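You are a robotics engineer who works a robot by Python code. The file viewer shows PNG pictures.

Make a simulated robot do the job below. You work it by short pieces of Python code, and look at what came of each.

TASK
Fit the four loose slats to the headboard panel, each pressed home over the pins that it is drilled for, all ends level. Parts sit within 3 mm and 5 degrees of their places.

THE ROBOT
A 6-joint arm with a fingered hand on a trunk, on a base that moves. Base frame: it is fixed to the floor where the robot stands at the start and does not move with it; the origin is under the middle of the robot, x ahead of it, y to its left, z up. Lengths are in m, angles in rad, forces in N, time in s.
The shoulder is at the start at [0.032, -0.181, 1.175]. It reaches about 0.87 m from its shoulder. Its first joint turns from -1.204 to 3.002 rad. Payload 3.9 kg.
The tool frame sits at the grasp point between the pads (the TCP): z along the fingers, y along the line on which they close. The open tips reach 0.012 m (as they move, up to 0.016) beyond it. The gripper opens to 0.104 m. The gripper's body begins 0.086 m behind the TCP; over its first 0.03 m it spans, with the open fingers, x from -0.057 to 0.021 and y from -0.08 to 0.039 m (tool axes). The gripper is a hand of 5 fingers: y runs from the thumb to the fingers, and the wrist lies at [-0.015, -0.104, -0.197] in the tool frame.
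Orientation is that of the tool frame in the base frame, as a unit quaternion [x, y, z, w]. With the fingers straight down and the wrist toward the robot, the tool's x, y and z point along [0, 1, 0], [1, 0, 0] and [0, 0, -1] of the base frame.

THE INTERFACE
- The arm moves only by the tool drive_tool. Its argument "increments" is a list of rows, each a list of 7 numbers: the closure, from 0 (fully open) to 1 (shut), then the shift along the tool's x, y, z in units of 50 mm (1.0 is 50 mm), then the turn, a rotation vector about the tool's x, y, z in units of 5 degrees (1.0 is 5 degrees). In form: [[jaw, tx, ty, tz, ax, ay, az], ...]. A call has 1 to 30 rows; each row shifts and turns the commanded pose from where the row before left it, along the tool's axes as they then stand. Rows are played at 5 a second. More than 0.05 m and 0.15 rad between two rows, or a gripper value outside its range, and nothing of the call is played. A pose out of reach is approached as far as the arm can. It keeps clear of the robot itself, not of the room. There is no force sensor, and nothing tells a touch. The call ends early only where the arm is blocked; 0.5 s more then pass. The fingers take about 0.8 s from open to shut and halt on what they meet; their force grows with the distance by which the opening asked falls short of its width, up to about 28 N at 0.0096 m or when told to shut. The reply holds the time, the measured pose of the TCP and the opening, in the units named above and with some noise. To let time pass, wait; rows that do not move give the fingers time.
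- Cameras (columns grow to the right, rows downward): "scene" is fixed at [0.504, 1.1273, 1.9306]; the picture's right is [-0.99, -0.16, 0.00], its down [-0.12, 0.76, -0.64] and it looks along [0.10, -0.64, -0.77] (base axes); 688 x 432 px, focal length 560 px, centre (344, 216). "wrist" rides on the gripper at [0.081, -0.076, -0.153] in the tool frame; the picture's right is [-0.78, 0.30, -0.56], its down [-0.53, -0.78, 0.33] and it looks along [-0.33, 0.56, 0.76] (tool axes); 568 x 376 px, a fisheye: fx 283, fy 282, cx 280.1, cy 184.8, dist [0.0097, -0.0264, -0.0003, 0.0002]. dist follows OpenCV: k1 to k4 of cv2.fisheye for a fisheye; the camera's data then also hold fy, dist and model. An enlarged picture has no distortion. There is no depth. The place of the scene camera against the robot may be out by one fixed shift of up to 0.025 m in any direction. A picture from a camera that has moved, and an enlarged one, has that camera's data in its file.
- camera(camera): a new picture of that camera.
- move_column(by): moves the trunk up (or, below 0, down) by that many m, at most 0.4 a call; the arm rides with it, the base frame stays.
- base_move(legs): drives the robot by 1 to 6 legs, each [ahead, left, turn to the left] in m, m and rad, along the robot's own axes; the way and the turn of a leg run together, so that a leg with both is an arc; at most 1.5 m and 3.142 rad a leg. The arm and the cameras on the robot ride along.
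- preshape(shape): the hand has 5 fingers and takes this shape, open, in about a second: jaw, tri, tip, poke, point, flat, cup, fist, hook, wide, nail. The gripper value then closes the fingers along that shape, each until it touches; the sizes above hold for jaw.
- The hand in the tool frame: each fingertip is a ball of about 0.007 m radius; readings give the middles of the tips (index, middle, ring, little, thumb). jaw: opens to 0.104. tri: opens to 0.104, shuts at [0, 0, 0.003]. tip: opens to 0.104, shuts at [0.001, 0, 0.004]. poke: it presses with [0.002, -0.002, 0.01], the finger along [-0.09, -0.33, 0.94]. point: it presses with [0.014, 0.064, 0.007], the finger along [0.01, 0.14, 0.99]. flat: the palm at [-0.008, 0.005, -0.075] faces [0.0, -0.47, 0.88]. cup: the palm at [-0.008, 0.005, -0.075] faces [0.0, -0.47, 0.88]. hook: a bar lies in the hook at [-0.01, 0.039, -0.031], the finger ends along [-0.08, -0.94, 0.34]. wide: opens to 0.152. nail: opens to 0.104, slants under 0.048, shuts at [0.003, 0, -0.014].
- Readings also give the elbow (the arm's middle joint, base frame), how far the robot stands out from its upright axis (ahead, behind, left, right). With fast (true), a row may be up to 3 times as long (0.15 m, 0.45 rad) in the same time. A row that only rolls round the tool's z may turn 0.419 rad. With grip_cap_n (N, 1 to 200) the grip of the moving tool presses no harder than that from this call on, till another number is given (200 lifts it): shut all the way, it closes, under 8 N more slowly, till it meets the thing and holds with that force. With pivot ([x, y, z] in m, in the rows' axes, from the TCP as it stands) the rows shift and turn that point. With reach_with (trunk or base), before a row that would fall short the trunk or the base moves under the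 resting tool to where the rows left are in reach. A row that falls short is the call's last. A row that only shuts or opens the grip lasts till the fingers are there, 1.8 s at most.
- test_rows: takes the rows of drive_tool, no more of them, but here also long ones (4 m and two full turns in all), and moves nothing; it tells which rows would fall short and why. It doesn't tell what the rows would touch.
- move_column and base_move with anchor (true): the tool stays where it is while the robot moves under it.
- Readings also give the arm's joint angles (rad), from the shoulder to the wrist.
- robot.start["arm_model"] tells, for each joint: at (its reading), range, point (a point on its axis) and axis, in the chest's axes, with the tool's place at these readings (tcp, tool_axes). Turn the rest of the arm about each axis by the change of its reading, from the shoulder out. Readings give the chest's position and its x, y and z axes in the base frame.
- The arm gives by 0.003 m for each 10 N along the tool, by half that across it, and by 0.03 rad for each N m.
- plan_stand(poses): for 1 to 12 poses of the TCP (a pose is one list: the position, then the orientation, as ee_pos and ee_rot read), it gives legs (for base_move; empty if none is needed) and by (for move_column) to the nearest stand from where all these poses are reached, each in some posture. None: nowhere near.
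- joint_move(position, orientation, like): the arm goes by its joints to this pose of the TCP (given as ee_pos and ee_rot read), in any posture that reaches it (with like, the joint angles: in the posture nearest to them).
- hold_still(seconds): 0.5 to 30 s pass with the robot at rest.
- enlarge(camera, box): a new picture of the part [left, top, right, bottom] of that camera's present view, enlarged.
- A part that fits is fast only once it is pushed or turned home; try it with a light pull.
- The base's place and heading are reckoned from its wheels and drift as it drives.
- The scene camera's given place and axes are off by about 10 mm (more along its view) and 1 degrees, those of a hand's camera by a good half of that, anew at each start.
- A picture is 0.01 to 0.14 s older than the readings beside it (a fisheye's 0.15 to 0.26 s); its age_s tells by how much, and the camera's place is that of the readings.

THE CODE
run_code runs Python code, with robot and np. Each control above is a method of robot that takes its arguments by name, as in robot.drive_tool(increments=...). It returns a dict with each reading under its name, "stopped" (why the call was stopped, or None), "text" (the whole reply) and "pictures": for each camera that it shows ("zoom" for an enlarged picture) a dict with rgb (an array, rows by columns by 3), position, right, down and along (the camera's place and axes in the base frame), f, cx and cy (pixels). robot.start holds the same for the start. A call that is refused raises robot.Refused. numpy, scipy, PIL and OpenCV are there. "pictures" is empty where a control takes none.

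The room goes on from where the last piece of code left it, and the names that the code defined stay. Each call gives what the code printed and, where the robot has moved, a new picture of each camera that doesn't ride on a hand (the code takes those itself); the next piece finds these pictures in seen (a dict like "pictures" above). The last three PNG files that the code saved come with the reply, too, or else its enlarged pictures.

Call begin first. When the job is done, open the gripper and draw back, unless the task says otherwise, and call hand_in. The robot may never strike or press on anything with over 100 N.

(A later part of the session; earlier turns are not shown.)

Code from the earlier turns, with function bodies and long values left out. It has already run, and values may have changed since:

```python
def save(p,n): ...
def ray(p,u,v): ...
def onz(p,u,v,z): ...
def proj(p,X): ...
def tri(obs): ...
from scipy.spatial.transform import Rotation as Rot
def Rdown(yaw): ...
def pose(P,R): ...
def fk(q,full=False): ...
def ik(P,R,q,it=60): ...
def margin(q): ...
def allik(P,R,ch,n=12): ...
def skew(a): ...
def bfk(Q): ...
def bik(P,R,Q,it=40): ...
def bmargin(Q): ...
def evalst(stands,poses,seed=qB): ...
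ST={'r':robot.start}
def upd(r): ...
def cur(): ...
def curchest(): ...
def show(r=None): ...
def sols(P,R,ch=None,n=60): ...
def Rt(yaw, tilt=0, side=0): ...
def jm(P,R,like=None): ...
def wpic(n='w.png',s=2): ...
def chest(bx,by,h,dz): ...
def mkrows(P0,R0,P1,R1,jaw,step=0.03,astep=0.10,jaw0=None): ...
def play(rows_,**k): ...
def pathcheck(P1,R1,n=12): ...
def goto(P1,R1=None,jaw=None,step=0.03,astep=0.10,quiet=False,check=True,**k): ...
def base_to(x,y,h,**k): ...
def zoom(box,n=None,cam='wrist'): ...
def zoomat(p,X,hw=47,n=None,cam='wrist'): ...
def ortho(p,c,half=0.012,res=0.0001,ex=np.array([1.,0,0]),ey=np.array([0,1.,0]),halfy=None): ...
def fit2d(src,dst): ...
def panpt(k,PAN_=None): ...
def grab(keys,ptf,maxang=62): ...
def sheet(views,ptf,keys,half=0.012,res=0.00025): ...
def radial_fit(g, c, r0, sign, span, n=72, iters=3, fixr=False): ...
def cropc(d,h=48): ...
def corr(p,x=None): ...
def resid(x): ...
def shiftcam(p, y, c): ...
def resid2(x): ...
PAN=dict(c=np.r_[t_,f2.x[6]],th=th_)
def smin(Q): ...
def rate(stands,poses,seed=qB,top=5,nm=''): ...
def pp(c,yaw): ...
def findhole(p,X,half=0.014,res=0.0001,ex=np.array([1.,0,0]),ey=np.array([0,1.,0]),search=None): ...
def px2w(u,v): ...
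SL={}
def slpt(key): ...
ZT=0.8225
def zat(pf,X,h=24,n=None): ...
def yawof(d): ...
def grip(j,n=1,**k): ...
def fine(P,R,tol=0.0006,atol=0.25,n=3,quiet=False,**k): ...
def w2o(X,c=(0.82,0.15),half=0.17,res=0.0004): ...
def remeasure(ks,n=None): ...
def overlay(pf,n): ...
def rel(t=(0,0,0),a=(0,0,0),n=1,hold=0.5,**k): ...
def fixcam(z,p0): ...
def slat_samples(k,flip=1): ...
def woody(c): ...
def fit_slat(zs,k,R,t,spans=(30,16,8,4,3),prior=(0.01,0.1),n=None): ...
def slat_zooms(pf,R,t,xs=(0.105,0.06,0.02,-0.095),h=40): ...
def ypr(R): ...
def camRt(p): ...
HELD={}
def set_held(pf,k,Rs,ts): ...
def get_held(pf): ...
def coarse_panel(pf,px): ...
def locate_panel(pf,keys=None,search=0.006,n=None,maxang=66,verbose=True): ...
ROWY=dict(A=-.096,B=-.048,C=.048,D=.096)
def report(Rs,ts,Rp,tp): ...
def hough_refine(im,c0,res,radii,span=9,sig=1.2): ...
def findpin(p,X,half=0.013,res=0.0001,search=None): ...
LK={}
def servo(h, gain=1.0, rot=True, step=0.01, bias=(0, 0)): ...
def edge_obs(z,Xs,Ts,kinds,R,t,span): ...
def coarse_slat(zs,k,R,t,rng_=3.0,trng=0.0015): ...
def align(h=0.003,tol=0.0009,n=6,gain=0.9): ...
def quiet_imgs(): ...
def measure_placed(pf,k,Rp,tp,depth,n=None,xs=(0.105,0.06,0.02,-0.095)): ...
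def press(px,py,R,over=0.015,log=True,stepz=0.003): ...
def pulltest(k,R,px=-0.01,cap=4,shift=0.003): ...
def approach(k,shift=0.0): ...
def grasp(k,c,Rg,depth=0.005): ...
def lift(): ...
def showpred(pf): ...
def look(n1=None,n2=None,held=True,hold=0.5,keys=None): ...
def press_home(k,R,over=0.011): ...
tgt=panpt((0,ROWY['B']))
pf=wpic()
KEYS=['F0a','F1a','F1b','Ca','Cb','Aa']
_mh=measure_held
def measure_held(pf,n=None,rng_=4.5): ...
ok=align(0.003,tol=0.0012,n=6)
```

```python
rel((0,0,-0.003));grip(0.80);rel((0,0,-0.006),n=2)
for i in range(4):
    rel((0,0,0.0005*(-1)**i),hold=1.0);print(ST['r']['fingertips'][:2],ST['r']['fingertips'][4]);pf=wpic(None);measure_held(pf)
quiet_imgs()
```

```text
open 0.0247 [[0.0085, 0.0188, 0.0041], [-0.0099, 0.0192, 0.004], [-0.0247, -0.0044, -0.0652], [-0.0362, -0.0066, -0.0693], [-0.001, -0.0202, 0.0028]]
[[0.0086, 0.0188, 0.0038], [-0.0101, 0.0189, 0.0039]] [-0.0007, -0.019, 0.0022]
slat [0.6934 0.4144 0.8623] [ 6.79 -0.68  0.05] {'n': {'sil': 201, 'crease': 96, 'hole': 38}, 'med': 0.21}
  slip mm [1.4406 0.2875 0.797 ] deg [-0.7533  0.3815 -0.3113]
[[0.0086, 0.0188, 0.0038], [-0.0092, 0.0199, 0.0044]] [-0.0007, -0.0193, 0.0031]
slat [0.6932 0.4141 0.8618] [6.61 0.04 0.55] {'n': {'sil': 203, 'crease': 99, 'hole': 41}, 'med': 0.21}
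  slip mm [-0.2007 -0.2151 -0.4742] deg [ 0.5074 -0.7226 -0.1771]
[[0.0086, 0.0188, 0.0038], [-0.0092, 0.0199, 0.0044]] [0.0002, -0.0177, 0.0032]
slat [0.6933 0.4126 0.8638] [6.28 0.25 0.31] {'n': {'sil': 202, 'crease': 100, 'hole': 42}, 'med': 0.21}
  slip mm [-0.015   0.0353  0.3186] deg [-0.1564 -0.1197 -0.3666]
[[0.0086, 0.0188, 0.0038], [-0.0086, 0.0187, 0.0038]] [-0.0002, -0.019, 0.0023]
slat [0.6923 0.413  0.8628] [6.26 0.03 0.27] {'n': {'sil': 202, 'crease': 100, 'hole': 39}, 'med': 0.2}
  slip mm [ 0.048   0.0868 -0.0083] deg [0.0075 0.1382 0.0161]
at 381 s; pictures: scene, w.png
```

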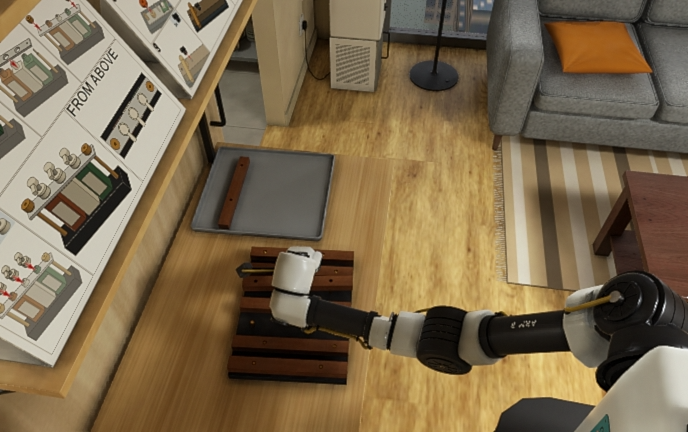

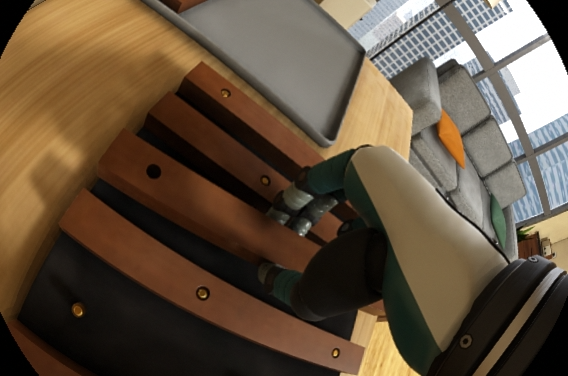

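```python
look(hold=0);ok=align(0.003,tol=0.0011,n=6);print(ok)
if ok:
    servo(-0.005,gain=0.8,step=0.005);look(n2='z2.png');show()
quiet_imgs()
```

```text
panel [0.6916 0.4612 0.8378] [ 2.58 -0.15 -0.11] {'F0a': 0.09, 'F1a': 0.08, 'F1b': 0.16, 'Ca': 0.11, 'Aa': 0.14}
slat [0.6923 0.413  0.8628] [6.26 0.03 0.27] {'n': {'sil': 202, 'crease': 100, 'hole': 39}, 'med': 0.19}
  slip mm [ 0.0011 -0.0002 -0.0001] deg [-0.      0.0016 -0.0004]
  hole bottoms - pin tops (panel axes, mm): [-1.75  5.96  4.82] [-1.4  -4.93  5.02] yaw,pitch,roll [ 3.67 -0.07  0.43]
panel [0.6934 0.4617 0.8376] [ 2.65 -0.16 -0.03] {'F0a': 0.12, 'F1a': 0.12, 'F1b': 0.2, 'Ca': 0.21, 'Aa': 0.13}
slat [0.6954 0.4143 0.8615] [4.13 0.22 0.05] {'n': {'sil': 200, 'crease': 97, 'hole': 37}, 'med': 0.15}
  slip mm [-0.1256 -0.0057 -0.0152] deg [ 0.0786 -0.2472  1.0081]
  hole bottoms - pin tops (panel axes, mm): [-0.08  3.06  4.06] [-0.02 -1.32  3.48] yaw,pitch,roll [1.48 0.2  0.21]
panel [0.692  0.4612 0.8385] [ 2.62 -0.12 -0.04] {'F0a': 0.08, 'F1a': 0.3, 'F1b': 0.14, 'Ca': 0.2, 'Aa': 0.22}
slat [0.6938 0.4136 0.8616] [2.88 0.09 0.17] {'n': {'sil': 198, 'crease': 97, 'hole': 39}, 'med': 0.19}
  slip mm [ 0.0559 -0.0556 -0.1218] deg [ 0.017   0.0255 -0.0008]
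  hole bottoms - pin tops (panel axes, mm): [-0.33  0.85  3.07] [-0.33  0.07  2.92] yaw,pitch,roll [0.26 0.05 0.29]
True
panel [0.6918 0.462  0.8381] [ 2.65 -0.15 -0.05] {'F0a': 0.08, 'F1a': 0.04, 'F1b': 0.18, 'Ca': 0.14, 'Aa': 0.17}
slat [0.6946 0.4135 0.8529] [ 2.27 -0.12 -0.14] {'n': {'sil': 200, 'crease': 98, 'hole': 36}, 'med': 0.17}
  slip mm [ 0.177   0.0769 -0.0349] deg [ 0.1345  0.1495 -0.1507]
  hole bottoms - pin tops (panel axes, mm): [ 0.5  -1.25 -5.58] [ 0.51 -0.12 -5.09] yaw,pitch,roll [-0.38 -0.16  0.01]
t 385.2 P [0.6943 0.4143 0.8488] yaw -90.34 z [-0.004  -0.014  -0.9999] open 0.0226 q [0.7, 0.154, 0.0, 0.775, -0.543, -1.368, 1.466] elb [0.3946, 0.6396, 1.0672] base [0.1789, 0.8966, -0.101]
at 385 s; pictures: scene, z2.png, w.png
```

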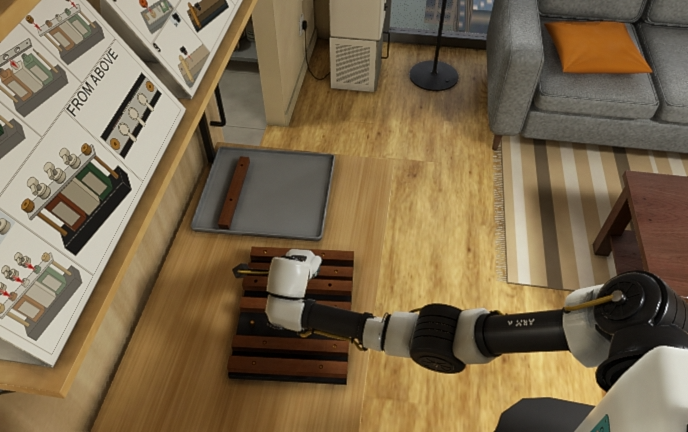

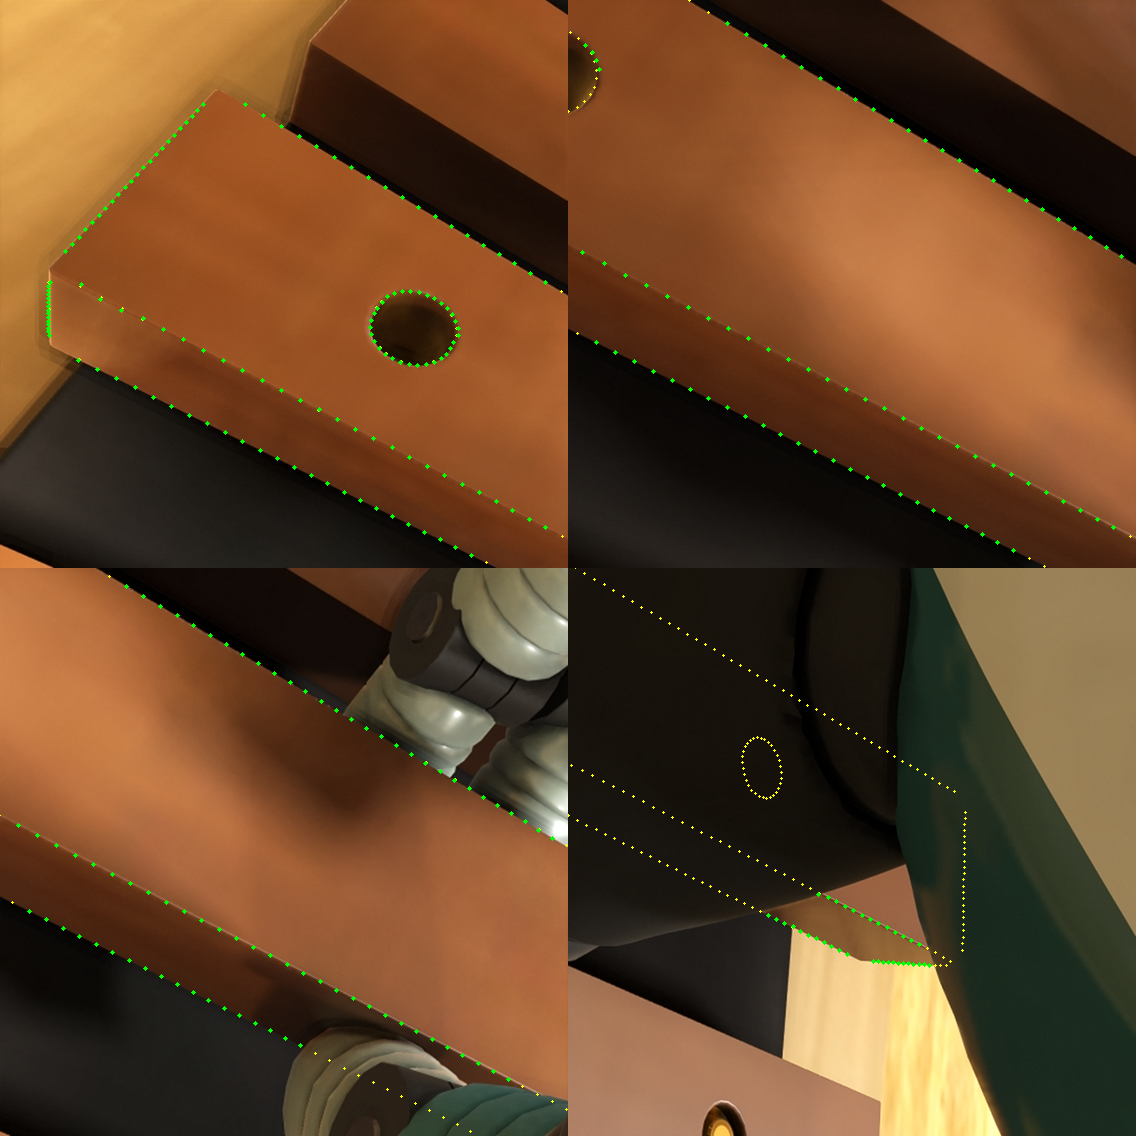

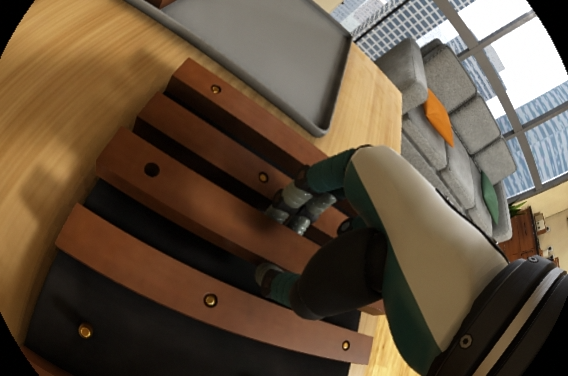

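```python
rel((-0.0003,-0.0005,0.006),n=3,hold=0);look();show()
if LK['E'][:,2].max()<-0.009:
    grip(0.75);grip(0.68);rel((0,0,-0.045),n=6);show()
    pf=wpic();Rp,tp,_=locate_panel(pf,KEYS);E=measure_placed(pf,2,Rp,tp,0.018)
```

```text
panel [0.6926 0.4616 0.8389] [ 2.62 -0.03 -0.07] {'F0a': 0.12, 'F1a': 0.11, 'F1b': 0.17, 'Ca': 0.07, 'Aa': 0.13}
slat [0.695  0.4132 0.8482] [ 2.21 -0.34 -0.13] {'n': {'sil': 201, 'crease': 96, 'hole': 38}, 'med': 0.19}
  slip mm [ 0.195  -0.0595 -0.0052] deg [ 0.0027  0.2293 -0.0437]
  hole bottoms - pin tops (panel axes, mm): [ -0.01  -1.25 -11.4 ] [  0.    -0.02 -10.2 ] yaw,pitch,roll [-0.41 -0.4  -0.09]
t 387.2 P [0.6951 0.4147 0.8436] yaw -90.34 z [-0.004  -0.014  -0.9999] open 0.0226 q [0.7, 0.152, 0.0, 0.759, -0.545, -1.354, 1.477] elb [0.3961, 0.6403, 1.0673] base [0.1789, 0.8966, -0.101]
open 0.0252 [[0.0099, 0.02, 0.0044], [-0.0083, 0.0211, 0.0038], [-0.0252, -0.0043, -0.065], [-0.0365, -0.0056, -0.0693], [-0.0003, -0.0208, 0.0036]]
open 0.0321 [[0.0097, 0.0234, 0.0039], [-0.0091, 0.0238, 0.0041], [-0.0258, -0.006, -0.0606], [-0.0368, -0.0068, -0.067], [-0.0012, -0.0242, 0.0032]]
t 390.9 P [0.6943 0.4166 0.8883] yaw -90.46 z [-0.0041 -0.014  -0.9999] open 0.0326 q [0.695, 0.159, 0.0, 0.918, -0.527, -1.485, 1.393] elb [0.3939, 0.6369, 1.0669] base [0.1789, 0.8966, -0.101]
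panel [0.6916 0.4608 0.8382] [ 2.62 -0.01 -0.18] {'F0a': 0.05, 'F1a': 0.17, 'F1b': 0.19, 'Ca': 0.06, 'Aa': 0.19}
slat 2 hole tops - pin tops mm [ 0.19 -0.79 -1.28] [ 0.19 -0.82 -1.28] ypr [ 0.01 -0.   -0.13] {'n': {'sil': 286, 'crease': 110, 'hole': 62}, 'med': 0.12}
at 391 s; pictures: scene, w.png
```

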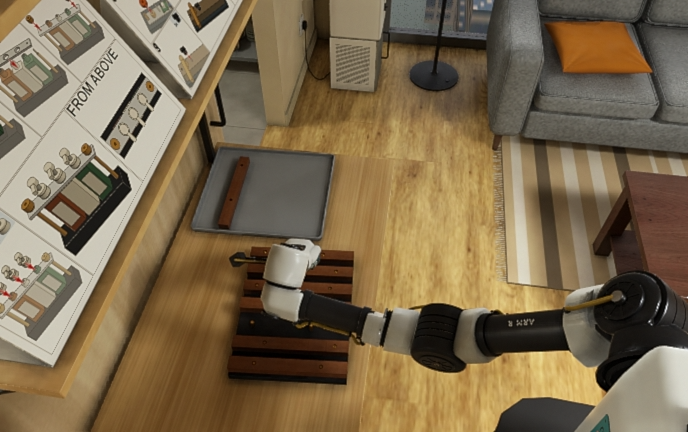

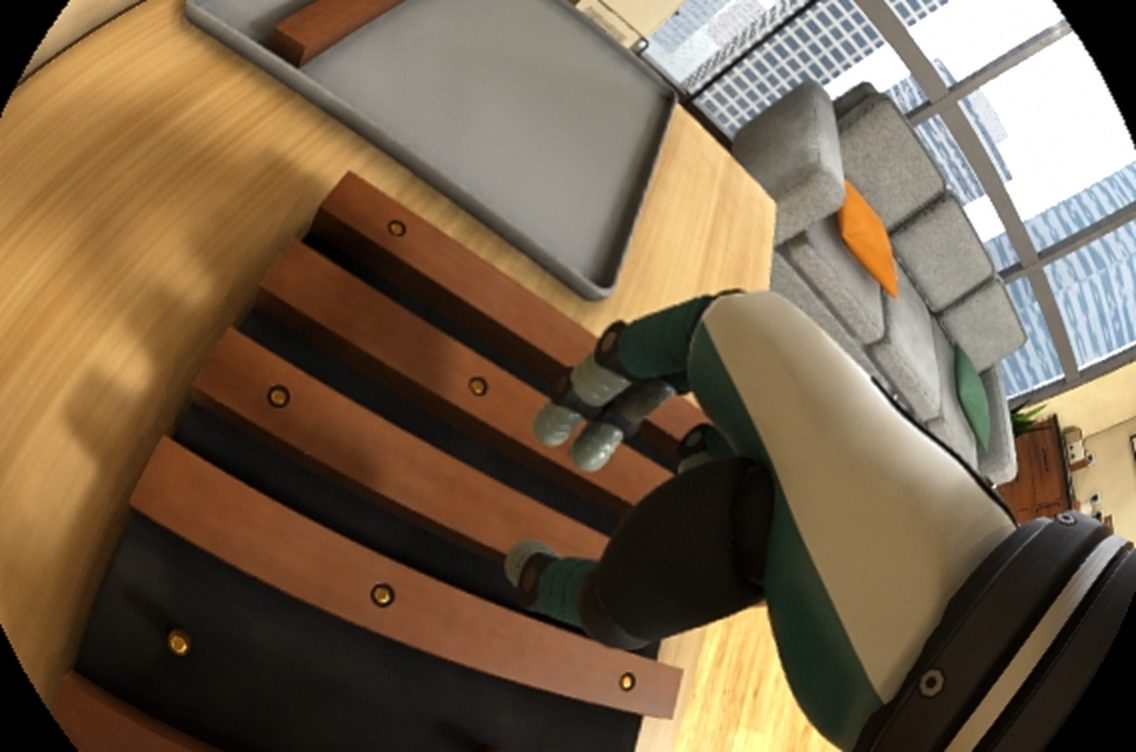

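```python
Rq=Rt(-45)
goto(panpt((0,ROWY['B']))+[0,0,0.055],Rq)
print(pathcheck(panpt((0.083,ROWY['B']))+[0,0,0.0],Rq),pathcheck(panpt((-0.063,ROWY['B']))+[0,0,0.0],Rq))
press_home(2,Rq)
Rr=Rt(np.degrees(PAN['th'])-90)
E=pulltest(2,Rr,px=0.005,shift=0.002)
```

```text
t 393.1 P [0.6944 0.4132 0.894 ] yaw -44.82 z [-0.0003 -0.0045 -1.    ] open 0.0326 q [0.48, 0.304, 0.0, 1.307, -0.096, -1.251, 0.618] elb [0.3279, 0.5953, 1.0362] base [0.1789, 0.8966, -0.101]
(True, array([ 0.8841,  0.197 ,  0.    ,  0.4284, -0.2917, -0.776 ,  0.7191]), np.float64(0.3934963872508808), np.float64(0.14123452512574636)) (True, array([ 0.2464,  0.3618,  0.    ,  1.4305, -0.0446, -1.1613,  0.6955]), np.float64(0.7093004615036804), np.float64(0.02043749524784949))
  over 12.5 dP [ 2.6 -1.6  1.4] tilt [-0.88  0.63  0.  ] tip [0.0034, -0.0016, 0.0019] tipw [ 1.4  0.9 10. ]
  held dP [ 2.5 -1.5  1.1] tilt [-0.88  0.63  0.  ] tip [0.003, -0.0008, 0.0005]
t 405.3 P [0.7716 0.4136 0.865 ] yaw -44.97 z [ 0.0018  0.0008 -1.    ] open 0.0 q [0.791, 0.209, 0.0, 0.707, -0.23, -0.953, 0.656] elb [0.4103, 0.6187, 1.0922] base [0.1789, 0.8966, -0.101]
  over 11.0 dP [ 6.9 -5.5 -0.8] tilt [-0.96  0.22 -0.11] tip [0.0041, -0.0074, -0.0005] tipw [ 2.7  1.9 10.2]
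  held dP [ 6.7 -5.3 -0.6] tilt [-0.9   0.37 -0.11] tip [0.0041, -0.0074, -0.0005]
t 415.2 P [0.6308 0.4071 0.8633] yaw -44.97 z [ 0.0034 -0.0029 -1.    ] open 0.0 q [0.25, 0.386, 0.0, 1.511, -0.023, -1.243, 0.689] elb [0.2579, 0.582, 1.0097] base [0.1789, 0.8966, -0.101]
open 0.036 [[0.0, 0.0248, 0.0037], [-0.0097, -0.0041, -0.0476], [-0.0258, -0.0068, -0.0556], [-0.036, -0.0095, -0.0623], [0.0004, -0.0261, 0.0024]]
t 423.2 P [0.6986 0.414  0.8378] yaw -87.02 z [ 0.006  -0.0018 -1.    ] open 0.0341 q [0.698, 0.157, 0.0, 0.747, -0.529, -1.304, 1.433] elb [0.3922, 0.6363, 1.0679] base [0.1789, 0.8966, -0.101]
[0.0003, 0.0236, 0.0039] [0.0003, -0.0243, 0.0025]
open 0.0261 [[0.0, 0.0193, 0.0034], [-0.0091, -0.0028, -0.0545], [-0.025, -0.0057, -0.0616], [-0.0376, -0.0062, -0.0681], [-0.0001, -0.0196, 0.0027]]
t 426.8 P [0.6982 0.4165 0.8422] yaw -87.14 z [ 0.002  0.    -1.   ] open 0.0247 q [0.695, 0.155, 0.0, 0.77, -0.525, -1.321, 1.424] elb [0.3936, 0.6406, 1.0659] base [0.1789, 0.8966, -0.101]
[-0.0003, 0.0196, 0.0047] [0.0008, -0.0187, 0.0029]
panel [0.6924 0.4612 0.8383] [ 2.67 -0.24 -0.03] {'F0a': 0.11, 'F1a': 0.16, 'F1b': 0.24, 'Ca': 0.24, 'Aa': 0.25}
slat 2 hole tops - pin tops mm [ 0.21 -0.74 -0.51] [ 0.21 -0.37  0.23] ypr [-0.12 -0.25 -0.13] {'n': {'sil': 231, 'crease': 105, 'hole': 49}, 'med': 0.22}
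open 0.0334 [[-0.0001, 0.0241, 0.0042], [-0.0091, -0.0031, -0.0516], [-0.0252, -0.0068, -0.0597], [-0.0372, -0.0067, -0.0654], [0.0007, -0.0228, 0.0027]]
at 432 s; pictures: scene, z1.png, w.png
```

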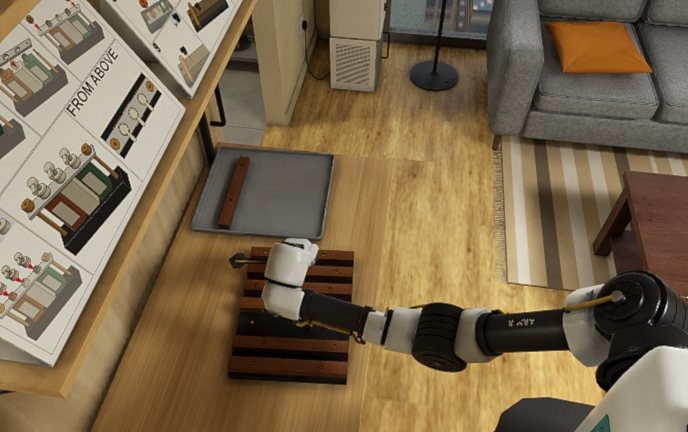

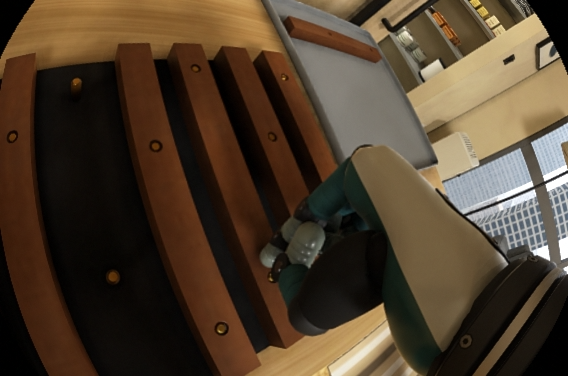

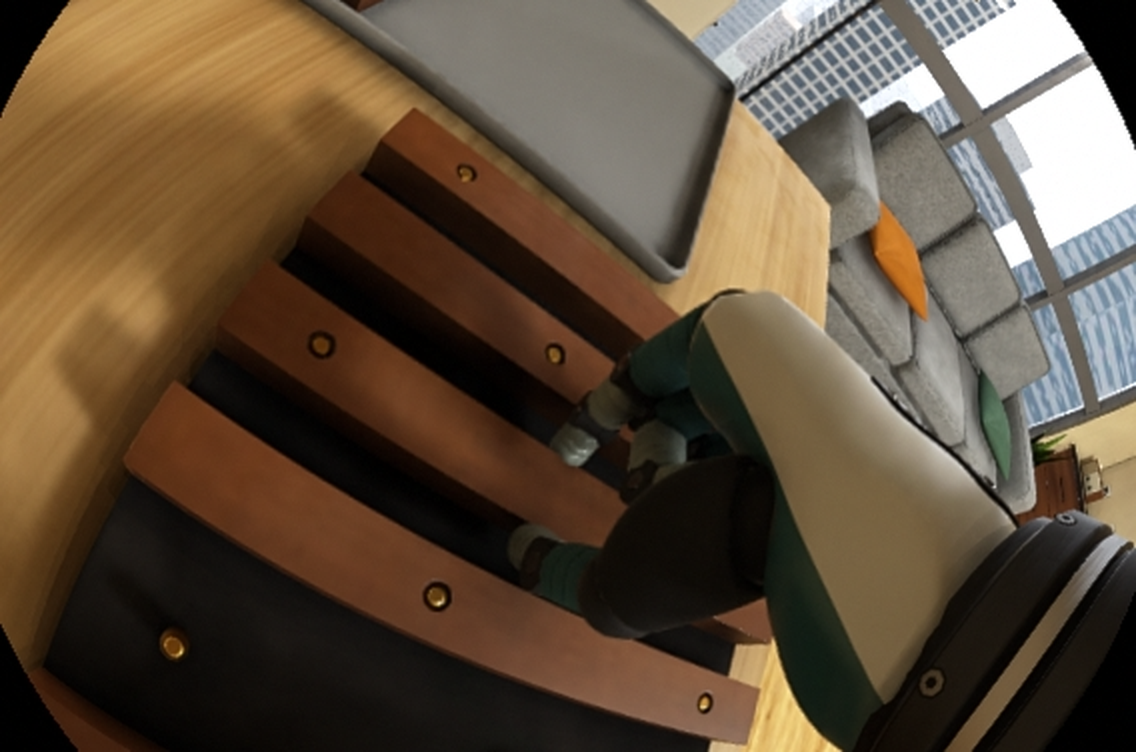

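```python
SL.pop(2)
P,R=cur();goto([P[0],P[1],0.93],R);goto([0.66,0.48,0.93],Rt(-30))
upd(robot.preshape(shape='tri'));grip(0.58)
base_to(0.175,0.24,0.6)
goto([0.885,0.04,0.92],Rt(2))
upd(robot.hold_still(seconds=0.5));overlay(wpic(),'z1.png')
```

```text
t 432.3 P [0.6991 0.416  0.9312] yaw -87.02 z [ 0.004   0.0001 -1.    ] open 0.0358 q [0.707, 0.173, 0.0, 1.04, -0.494, -1.564, 1.274] elb [0.3964, 0.6373, 1.0709] base [0.1789, 0.8966, -0.101]
t 435.0 P [0.6599 0.4801 0.9274] yaw -30.16 z [-0.0035 -0.002  -1.    ] open 0.0358 q [0.328, 0.279, 0.0, 1.698, 0.016, -1.426, 0.417] elb [0.2873, 0.6094, 1.0085] base [0.1789, 0.8966, -0.101]
open 0.041 [[0.0088, 0.0279, 0.0035], [-0.0088, 0.0279, 0.0039], [-0.026, -0.007, -0.0552], [-0.0371, -0.008, -0.0618], [0.0008, -0.0302, 0.0028]]
t 444.0 P [0.8089 0.2284 0.9285] yaw 9.33 z [-0.0011 -0.0043 -1.    ] open 0.0413 q [0.328, 0.279, 0.0, 1.698, 0.014, -1.426, 0.417] elb [0.4394, 0.0907, 1.008] base [0.1707, 0.2442, 0.587]
t 446.6 P [0.8877 0.0418 0.9163] yaw 2.11 z [ 0.0013  0.0043 -1.    ] open 0.0413 q [0.244, 0.766, 0.0, 1.445, 0.447, -1.138, 0.508] elb [0.4764, -0.0473, 1.0779] base [0.1707, 0.2441, 0.587]
at 447 s; pictures: scene, w.png, z1.png
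```

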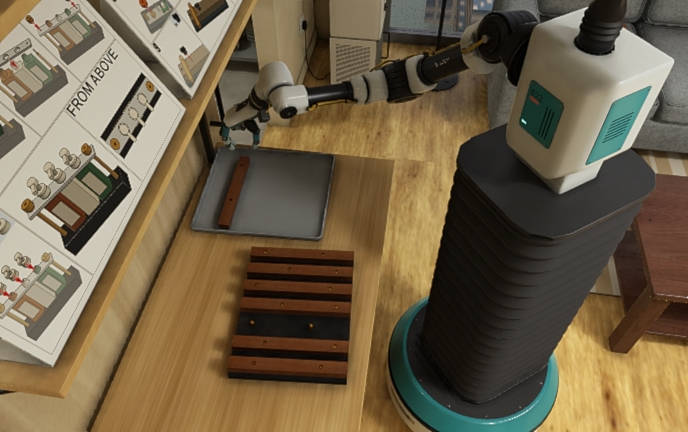

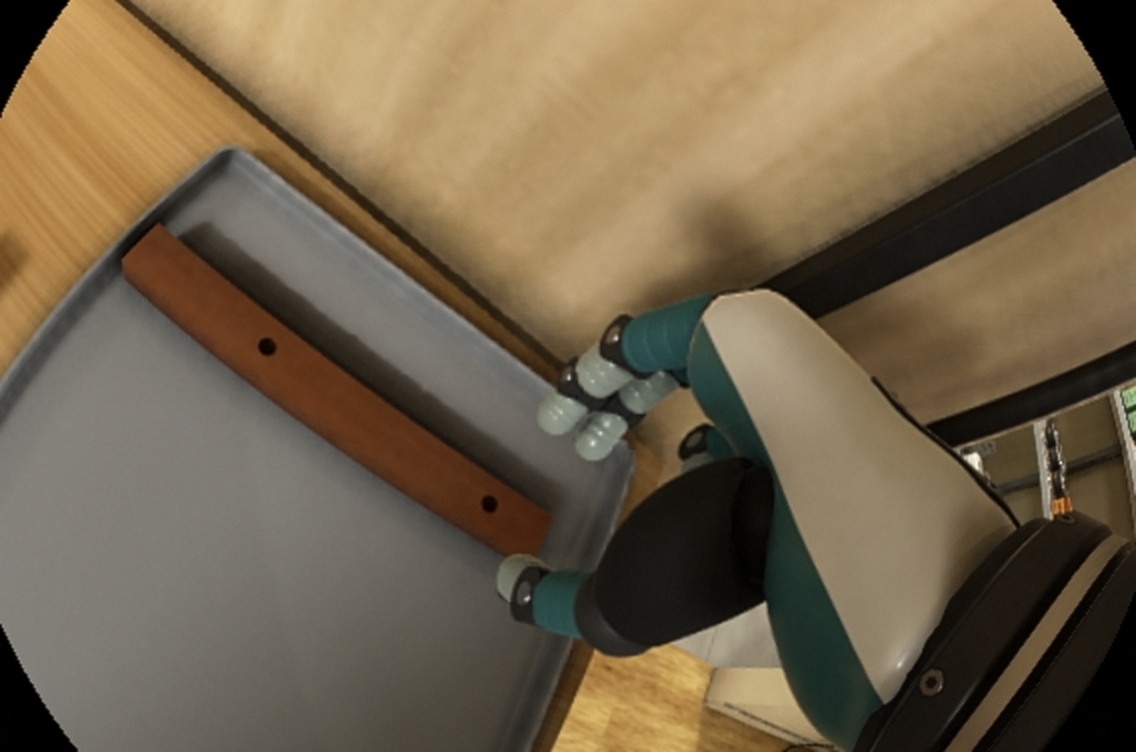

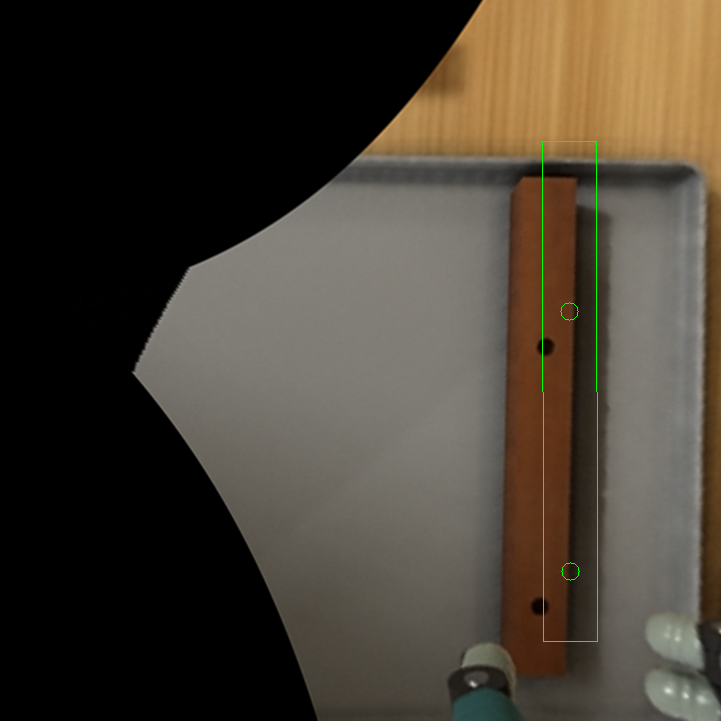

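```python
SL[1]['c']=SL[1]['c']+np.array([-0.013,-0.018,0])
v=remeasure([1])
v,c,Rg=approach(1,0.001)
```

```text
1 moved mm [-0.0517 -0.5109  0.    ] c [0.9116 0.1161 0.8225] yaw 88.68134406749678
t 449.0 P [0.9092 0.1127 0.9041] yaw -1.46 z [-0.0015 -0.0071 -1.    ] open 0.0413 q [0.468, 0.513, 0.0, 1.267, 0.164, -1.185, 0.489] elb [0.4987, 0.0449, 1.0558] base [0.1707, 0.2441, 0.587]
t 450.5 P [0.9093 0.1174 0.8422] yaw -1.46 z [ 0.0029  0.0028 -1.    ] open 0.0413 q [0.466, 0.457, 0.0, 1.091, 0.12, -0.998, 0.489] elb [0.4931, 0.0613, 1.0469] base [0.1707, 0.2441, 0.587]
1 one hole; off mm [-1.2728 -0.2863  0.    ]
at 451 s; pictures: scene, z1.png
```

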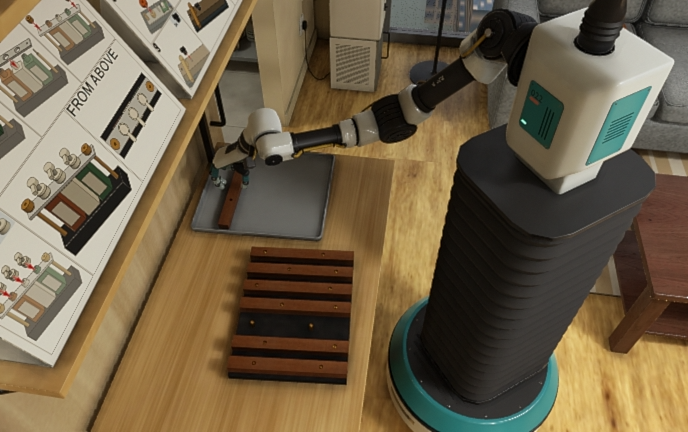

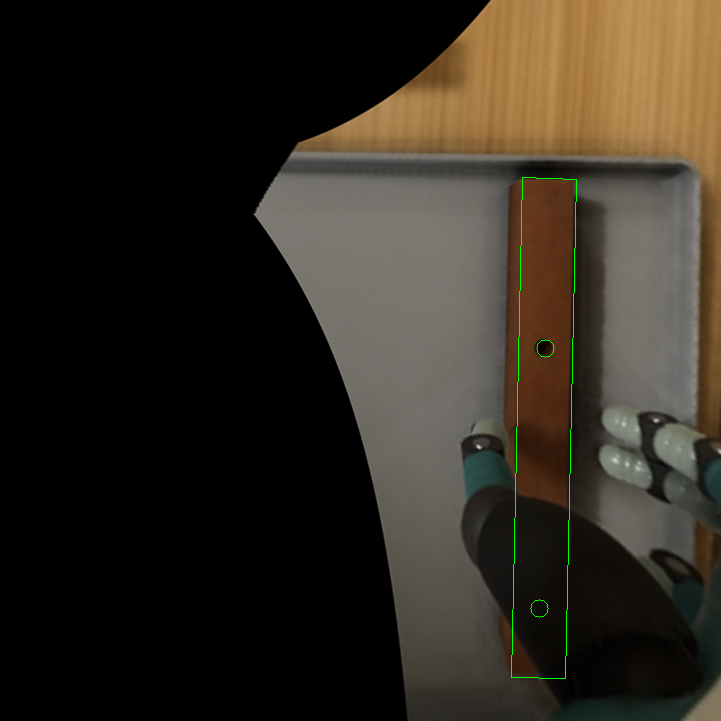

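```python
k=1
goto(c+[0,0,-0.005],Rg,step=0.008);upd(robot.hold_still(seconds=0.5));show();print(ST['r']['fingertips'])
for j in (0.70,0.76,0.81): grip(j)
upd(robot.hold_still(seconds=0.5));pf=wpic();P,R=cur()
HELD.clear();Rs=Rot.from_euler('z',yawof(R[:,0]),degrees=True).as_matrix();d=SL[k]['d'];ts=np.r_[P[:2],ZT];ts=ts+d*((SL[k]['c']-ts)@d)
set_held(pf,k,Rs,ts);Rs,ts=measure_held(pf,'z2.png');print('in hand',R.T@(ts-P)*1000)
rel((0,0,-0.012),n=3);measure_held(wpic(None))
if HELD['info']['med']<0.6:
    rel((0,-0.02,-0.08),n=6);show();pf=wpic();measure_held(pf,'z2.png')
PAN['c']=PAN['c']+np.array([-0.005,-0.012,0]);PAN['th']-=np.radians(1.3)
stands=[(bx,by,h,0.12) for bx in (0.17,) for by in np.arange(0.1,0.7,0.05) for h in np.arange(0.3,1.5,0.15)]
rate(stands,pp(panpt((0,0.048)),91.5)+pp(panpt((0.08,0.048)),91.5)[:1]+pp(panpt((-0.03,0.048)),91.5)[:1],nm='C',top=8);
```

```text
t 452.4 P [0.9115 0.115  0.8207] yaw -1.46 z [ 0.0014  0.0014 -1.    ] open 0.0413 q [0.478, 0.44, 0.0, 0.993, 0.106, -0.913, 0.482] elb [0.496, 0.0668, 1.05] base [0.1707, 0.2441, 0.587]
t 452.9 P [0.9115 0.115  0.8206] yaw -1.46 z [ 0.0014  0.0014 -1.    ] open 0.0413 q [0.478, 0.44, 0.0, 0.993, 0.106, -0.913, 0.482] elb [0.496, 0.0668, 1.05] base [0.1707, 0.2441, 0.587]
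[[0.0087, 0.0285, 0.0041], [-0.0088, 0.0279, 0.0039], [-0.026, -0.007, -0.0552], [-0.0371, -0.008, -0.0618], [0.0008, -0.0302, 0.0028]]
open 0.0308 [[0.0094, 0.0231, 0.0037], [-0.0088, 0.0232, 0.004], [-0.026, -0.007, -0.0552], [-0.036, -0.0081, -0.0626], [0.0001, -0.0233, 0.0039]]
open 0.0255 [[0.0082, 0.02, 0.0042], [-0.0091, 0.0197, 0.0039], [-0.0247, -0.0072, -0.0613], [-0.0354, -0.0076, -0.0669], [0.0001, -0.0178, 0.0019]]
open 0.0232 [[0.009, 0.0187, 0.0039], [-0.0094, 0.0191, 0.0044], [-0.0246, -0.0043, -0.0651], [-0.037, -0.0062, -0.0705], [0.0011, -0.0178, 0.0021]]
slat [0.913  0.1156 0.8216] [88.76 -0.05  0.75] {'n': {'sil': 204, 'crease': 102, 'hole': 58}, 'med': 0.36}
  slip mm [-0.3867 -2.9563 -0.9073] deg [0.7522 0.0489 0.2143]
in hand [-0.0767  2.9585 -2.0887]
slat [0.9123 0.1169 0.8337] [88.83 -0.01  0.69] {'n': {'sil': 204, 'crease': 102, 'hole': 57}, 'med': 0.41}
  slip mm [0.046  0.0157 0.0715] deg [-0.041  -0.065   0.2094]
t 460.6 P [0.8895 0.1165 0.9125] yaw -1.46 z [ 0.0014  0.0014 -1.    ] open 0.0233 q [0.389, 0.534, 0.0, 1.401, 0.182, -1.237, 0.541] elb [0.4866, 0.0271, 1.0471] base [0.1707, 0.2441, 0.587]
slat [0.8926 0.1166 0.9153] [88.95  0.    0.63] {'n': {'sil': 204, 'crease': 101, 'hole': 59}, 'med': 0.39}
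  slip mm [-0.093  -0.0425 -0.1167] deg [ 0.0286 -0.0503  0.0299]
C [0.17 0.25 1.05 0.12] m 0.61 s 0.096 [ 0.14  0.45  0.    1.65  0.78 -1.21 -0.54]
C [0.17 0.2  1.2  0.12] m 0.64 s 0.086 [ 0.09  0.56  0.    1.63  0.81 -1.1  -0.41]
C [0.17 0.2  1.05 0.12] m 0.53 s 0.086 [ 0.29  0.33  0.    1.5   0.67 -1.24 -0.59]
C [0.17 0.35 0.9  0.12] m 0.52 s 0.083 [ 0.05  0.5   0.    1.75  0.89 -1.24 -0.64]
C [0.17 0.5  0.6  0.12] m 0.51 s 0.086 [ 0.1   0.49  0.    1.72  1.02 -1.39 -0.91]
C [0.17 0.15 1.2  0.12] m 0.63 s 0.080 [ 0.27  0.43  0.    1.47  0.71 -1.15 -0.48]
C [0.17 0.4  0.75 0.12] m 0.50 s 0.093 [ 0.12  0.42  0.    1.72  0.88 -1.35 -0.78]
C [0.17 0.3  0.9  0.12] m 0.49 s 0.099 [ 0.19  0.35  0.    1.64  0.76 -1.31 -0.67]
at 461 s; pictures: scene, w.png, z2.png
```

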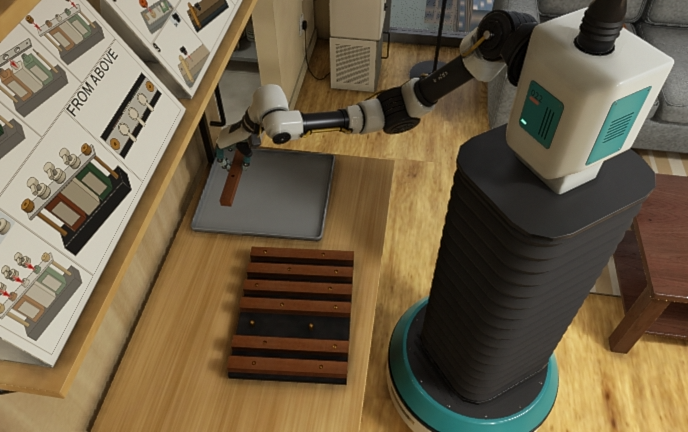

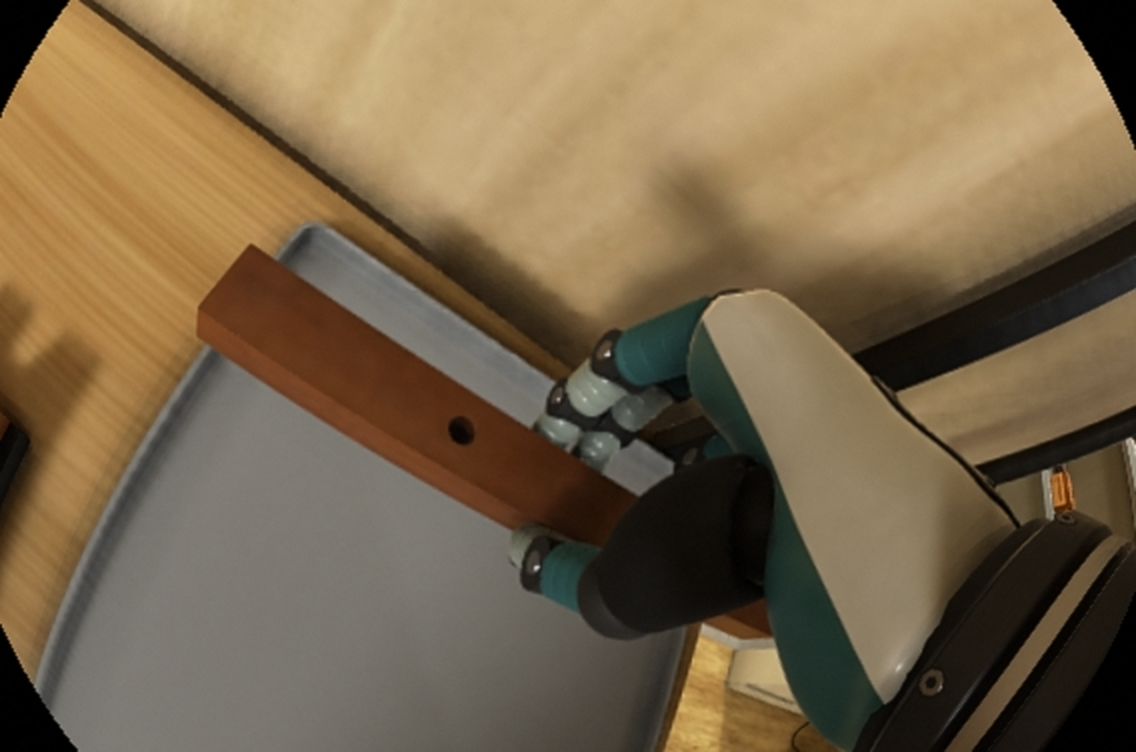

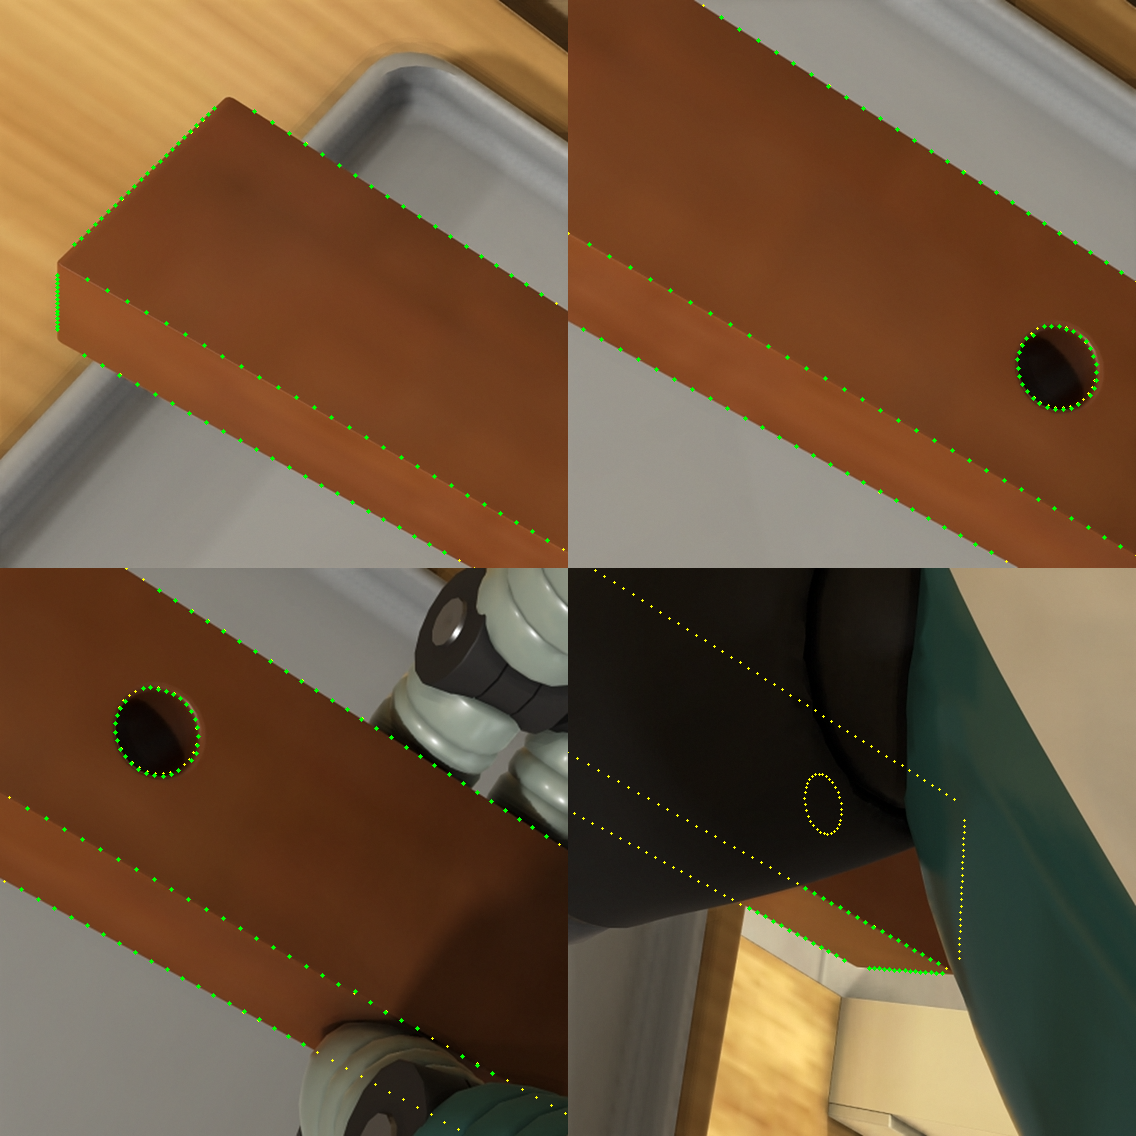

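```python
goto([0.78,0.22,0.925],Rt(25),step=0.02,astep=0.06)
base_to(0.1707,0.2441,1.05)
tgt=panpt((0,ROWY['C']));print(tgt,pathcheck([tgt[0],tgt[1],0.915],Rt(91),24))
goto([tgt[0],tgt[1],0.915],Rt(91),step=0.02,astep=0.06)
upd(robot.hold_still(seconds=0.6))
pf=wpic();showpred(pf)
```

```text
t 462.9 P [0.78   0.2188 0.9253] yaw 25.00 z [ 0.0006 -0.0028 -1.    ] open 0.0232 q [0.213, 0.393, 0.0, 1.841, 0.265, -1.396, 0.237] elb [0.4272, 0.0383, 1.0085] base [0.1707, 0.2441, 0.587]
t 464.8 P [0.724  0.4971 0.9258] yaw 51.83 z [ 0.0019 -0.0007 -1.    ] open 0.0233 q [0.215, 0.393, 0.0, 1.84, 0.265, -1.398, 0.237] elb [0.4876, 0.1782, 1.006] base [0.1689, 0.2403, 1.059]
[0.6862 0.4971 0.8383] (True, array([ 0.1963,  0.5459,  0.    ,  1.8255,  0.8238, -1.3708, -0.3649]), np.float64(0.6282725584442188), np.float64(0.03433543984570303))
t 468.3 P [0.6852 0.4984 0.9129] yaw 90.69 z [-0.     0.002 -1.   ] open 0.0233 q [0.195, 0.536, 0.0, 1.838, 0.808, -1.379, -0.356] elb [0.5218, 0.1495, 1.0272] base [0.1689, 0.2403, 1.057]
at 469 s; pictures: scene, w.png
```

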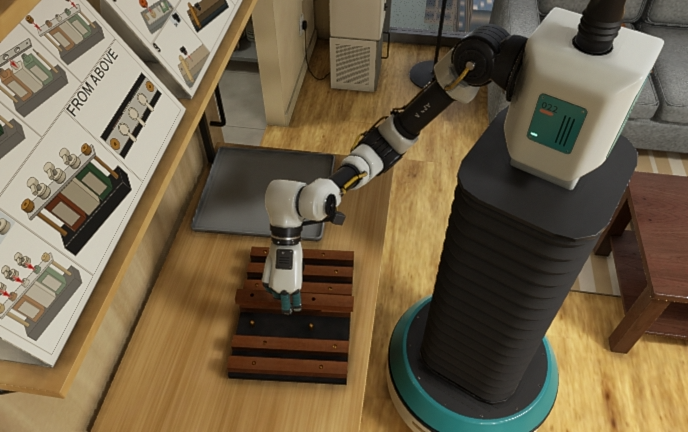

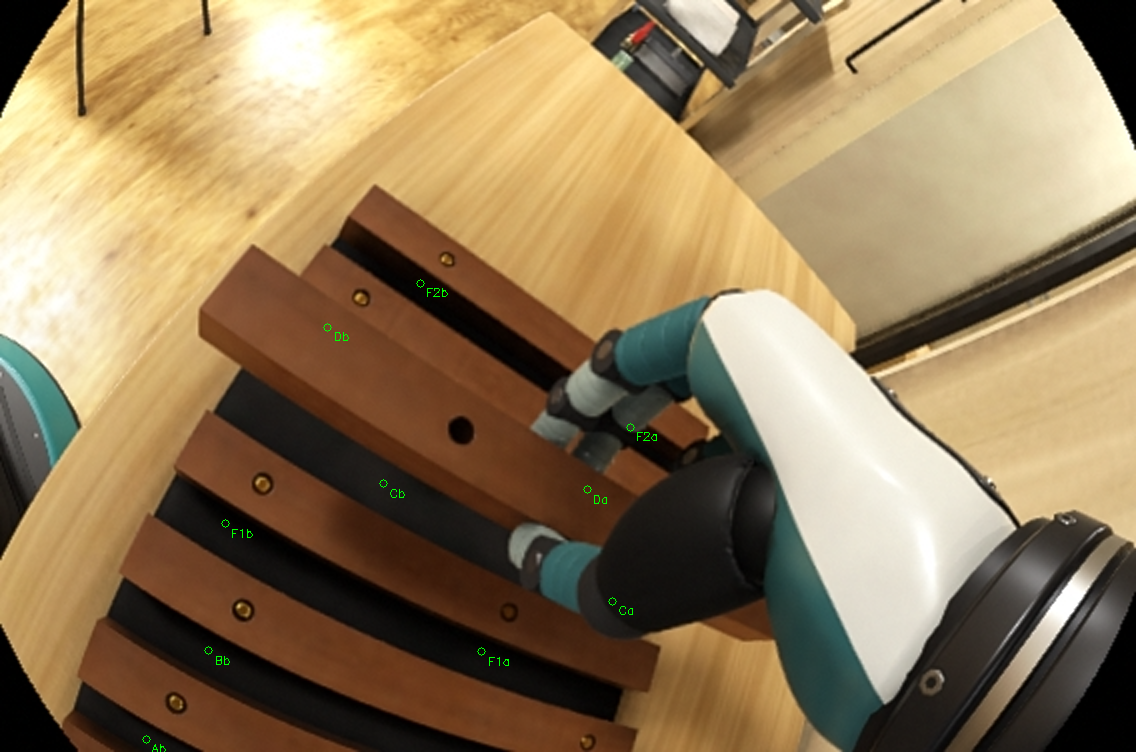

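```python
coarse_panel(pf,dict(F2b=(447,259),Db=(361,297),F1b=(262,483),F1a=(509,611),Bb=(243,609),Ab=(176,703)))
KEYS=['F2b','Db','F1b','F1a','Bb','Ab','Ba']
look(hold=0);servo(0.015);look('z1.png','z2.png')
servo(0.004);look();quiet_imgs()
```

```text
coarse [0.6923 0.4716] 1.6031736431634283 0.0005577437243902139
panel [0.6928 0.4708 0.839 ] [ 1.41 -0.21  0.09] {'F2b': 0.03, 'Db': 0.12, 'F1b': 0.21, 'F1a': 0.17, 'Bb': 0.25, 'Ab': 0.2, 'Ba': 0.07}
slat [0.6851 0.5007 0.9168] [-179.24   -0.84    0.39] {'n': {'sil': 200, 'crease': 99, 'hole': 51}, 'med': 0.23}
  slip mm [ 0.0726  0.0899 -0.0278] deg [-0.4362  0.7689 -0.4583]
  hole bottoms - pin tops (panel axes, mm): [ -6.78 -17.83  57.19] [ -6.81 -19.32  59.33] yaw,pitch,roll [-0.66 -0.94  0.18]
panel [0.694  0.4698 0.8392] [ 1.35 -0.12 -0.19] {'F2b': 0.07, 'Db': 0.08, 'F1b': 0.16, 'F1a': 0.15, 'Bb': 0.1}
slat [0.6938 0.5181 0.8753] [-178.16    0.19    0.44] {'n': {'sil': 191, 'crease': 100, 'hole': 55}, 'med': 0.17}
  slip mm [-0.5017 -0.0681 -0.1762] deg [-0.0185 -0.1115  0.0496]
  hole bottoms - pin tops (panel axes, mm): [ 0.96 -0.29 16.5 ] [ 0.95  0.81 15.63] yaw,pitch,roll [0.48 0.38 0.32]
panel [0.6935 0.471  0.8391] [ 1.45 -0.09 -0.31] {'F2b': 0.07, 'Db': 0.2, 'F1b': 0.1, 'F1a': 0.12, 'Bb': 0.07}
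slat [0.6918 0.5196 0.8627] [-178.82   -0.11   -0.25] {'n': {'sil': 202, 'crease': 100, 'hole': 56}, 'med': 0.15}
  slip mm [-0.0021  0.0187  0.0183] deg [ 0.0066 -0.0437  0.0058]
  hole bottoms - pin tops (panel axes, mm): [-0.4   0.95  3.82] [-0.4   0.34  3.38] yaw,pitch,roll [-0.27  0.19 -0.34]
at 472 s; pictures: scene, z1.png, z2.png, w.png
```

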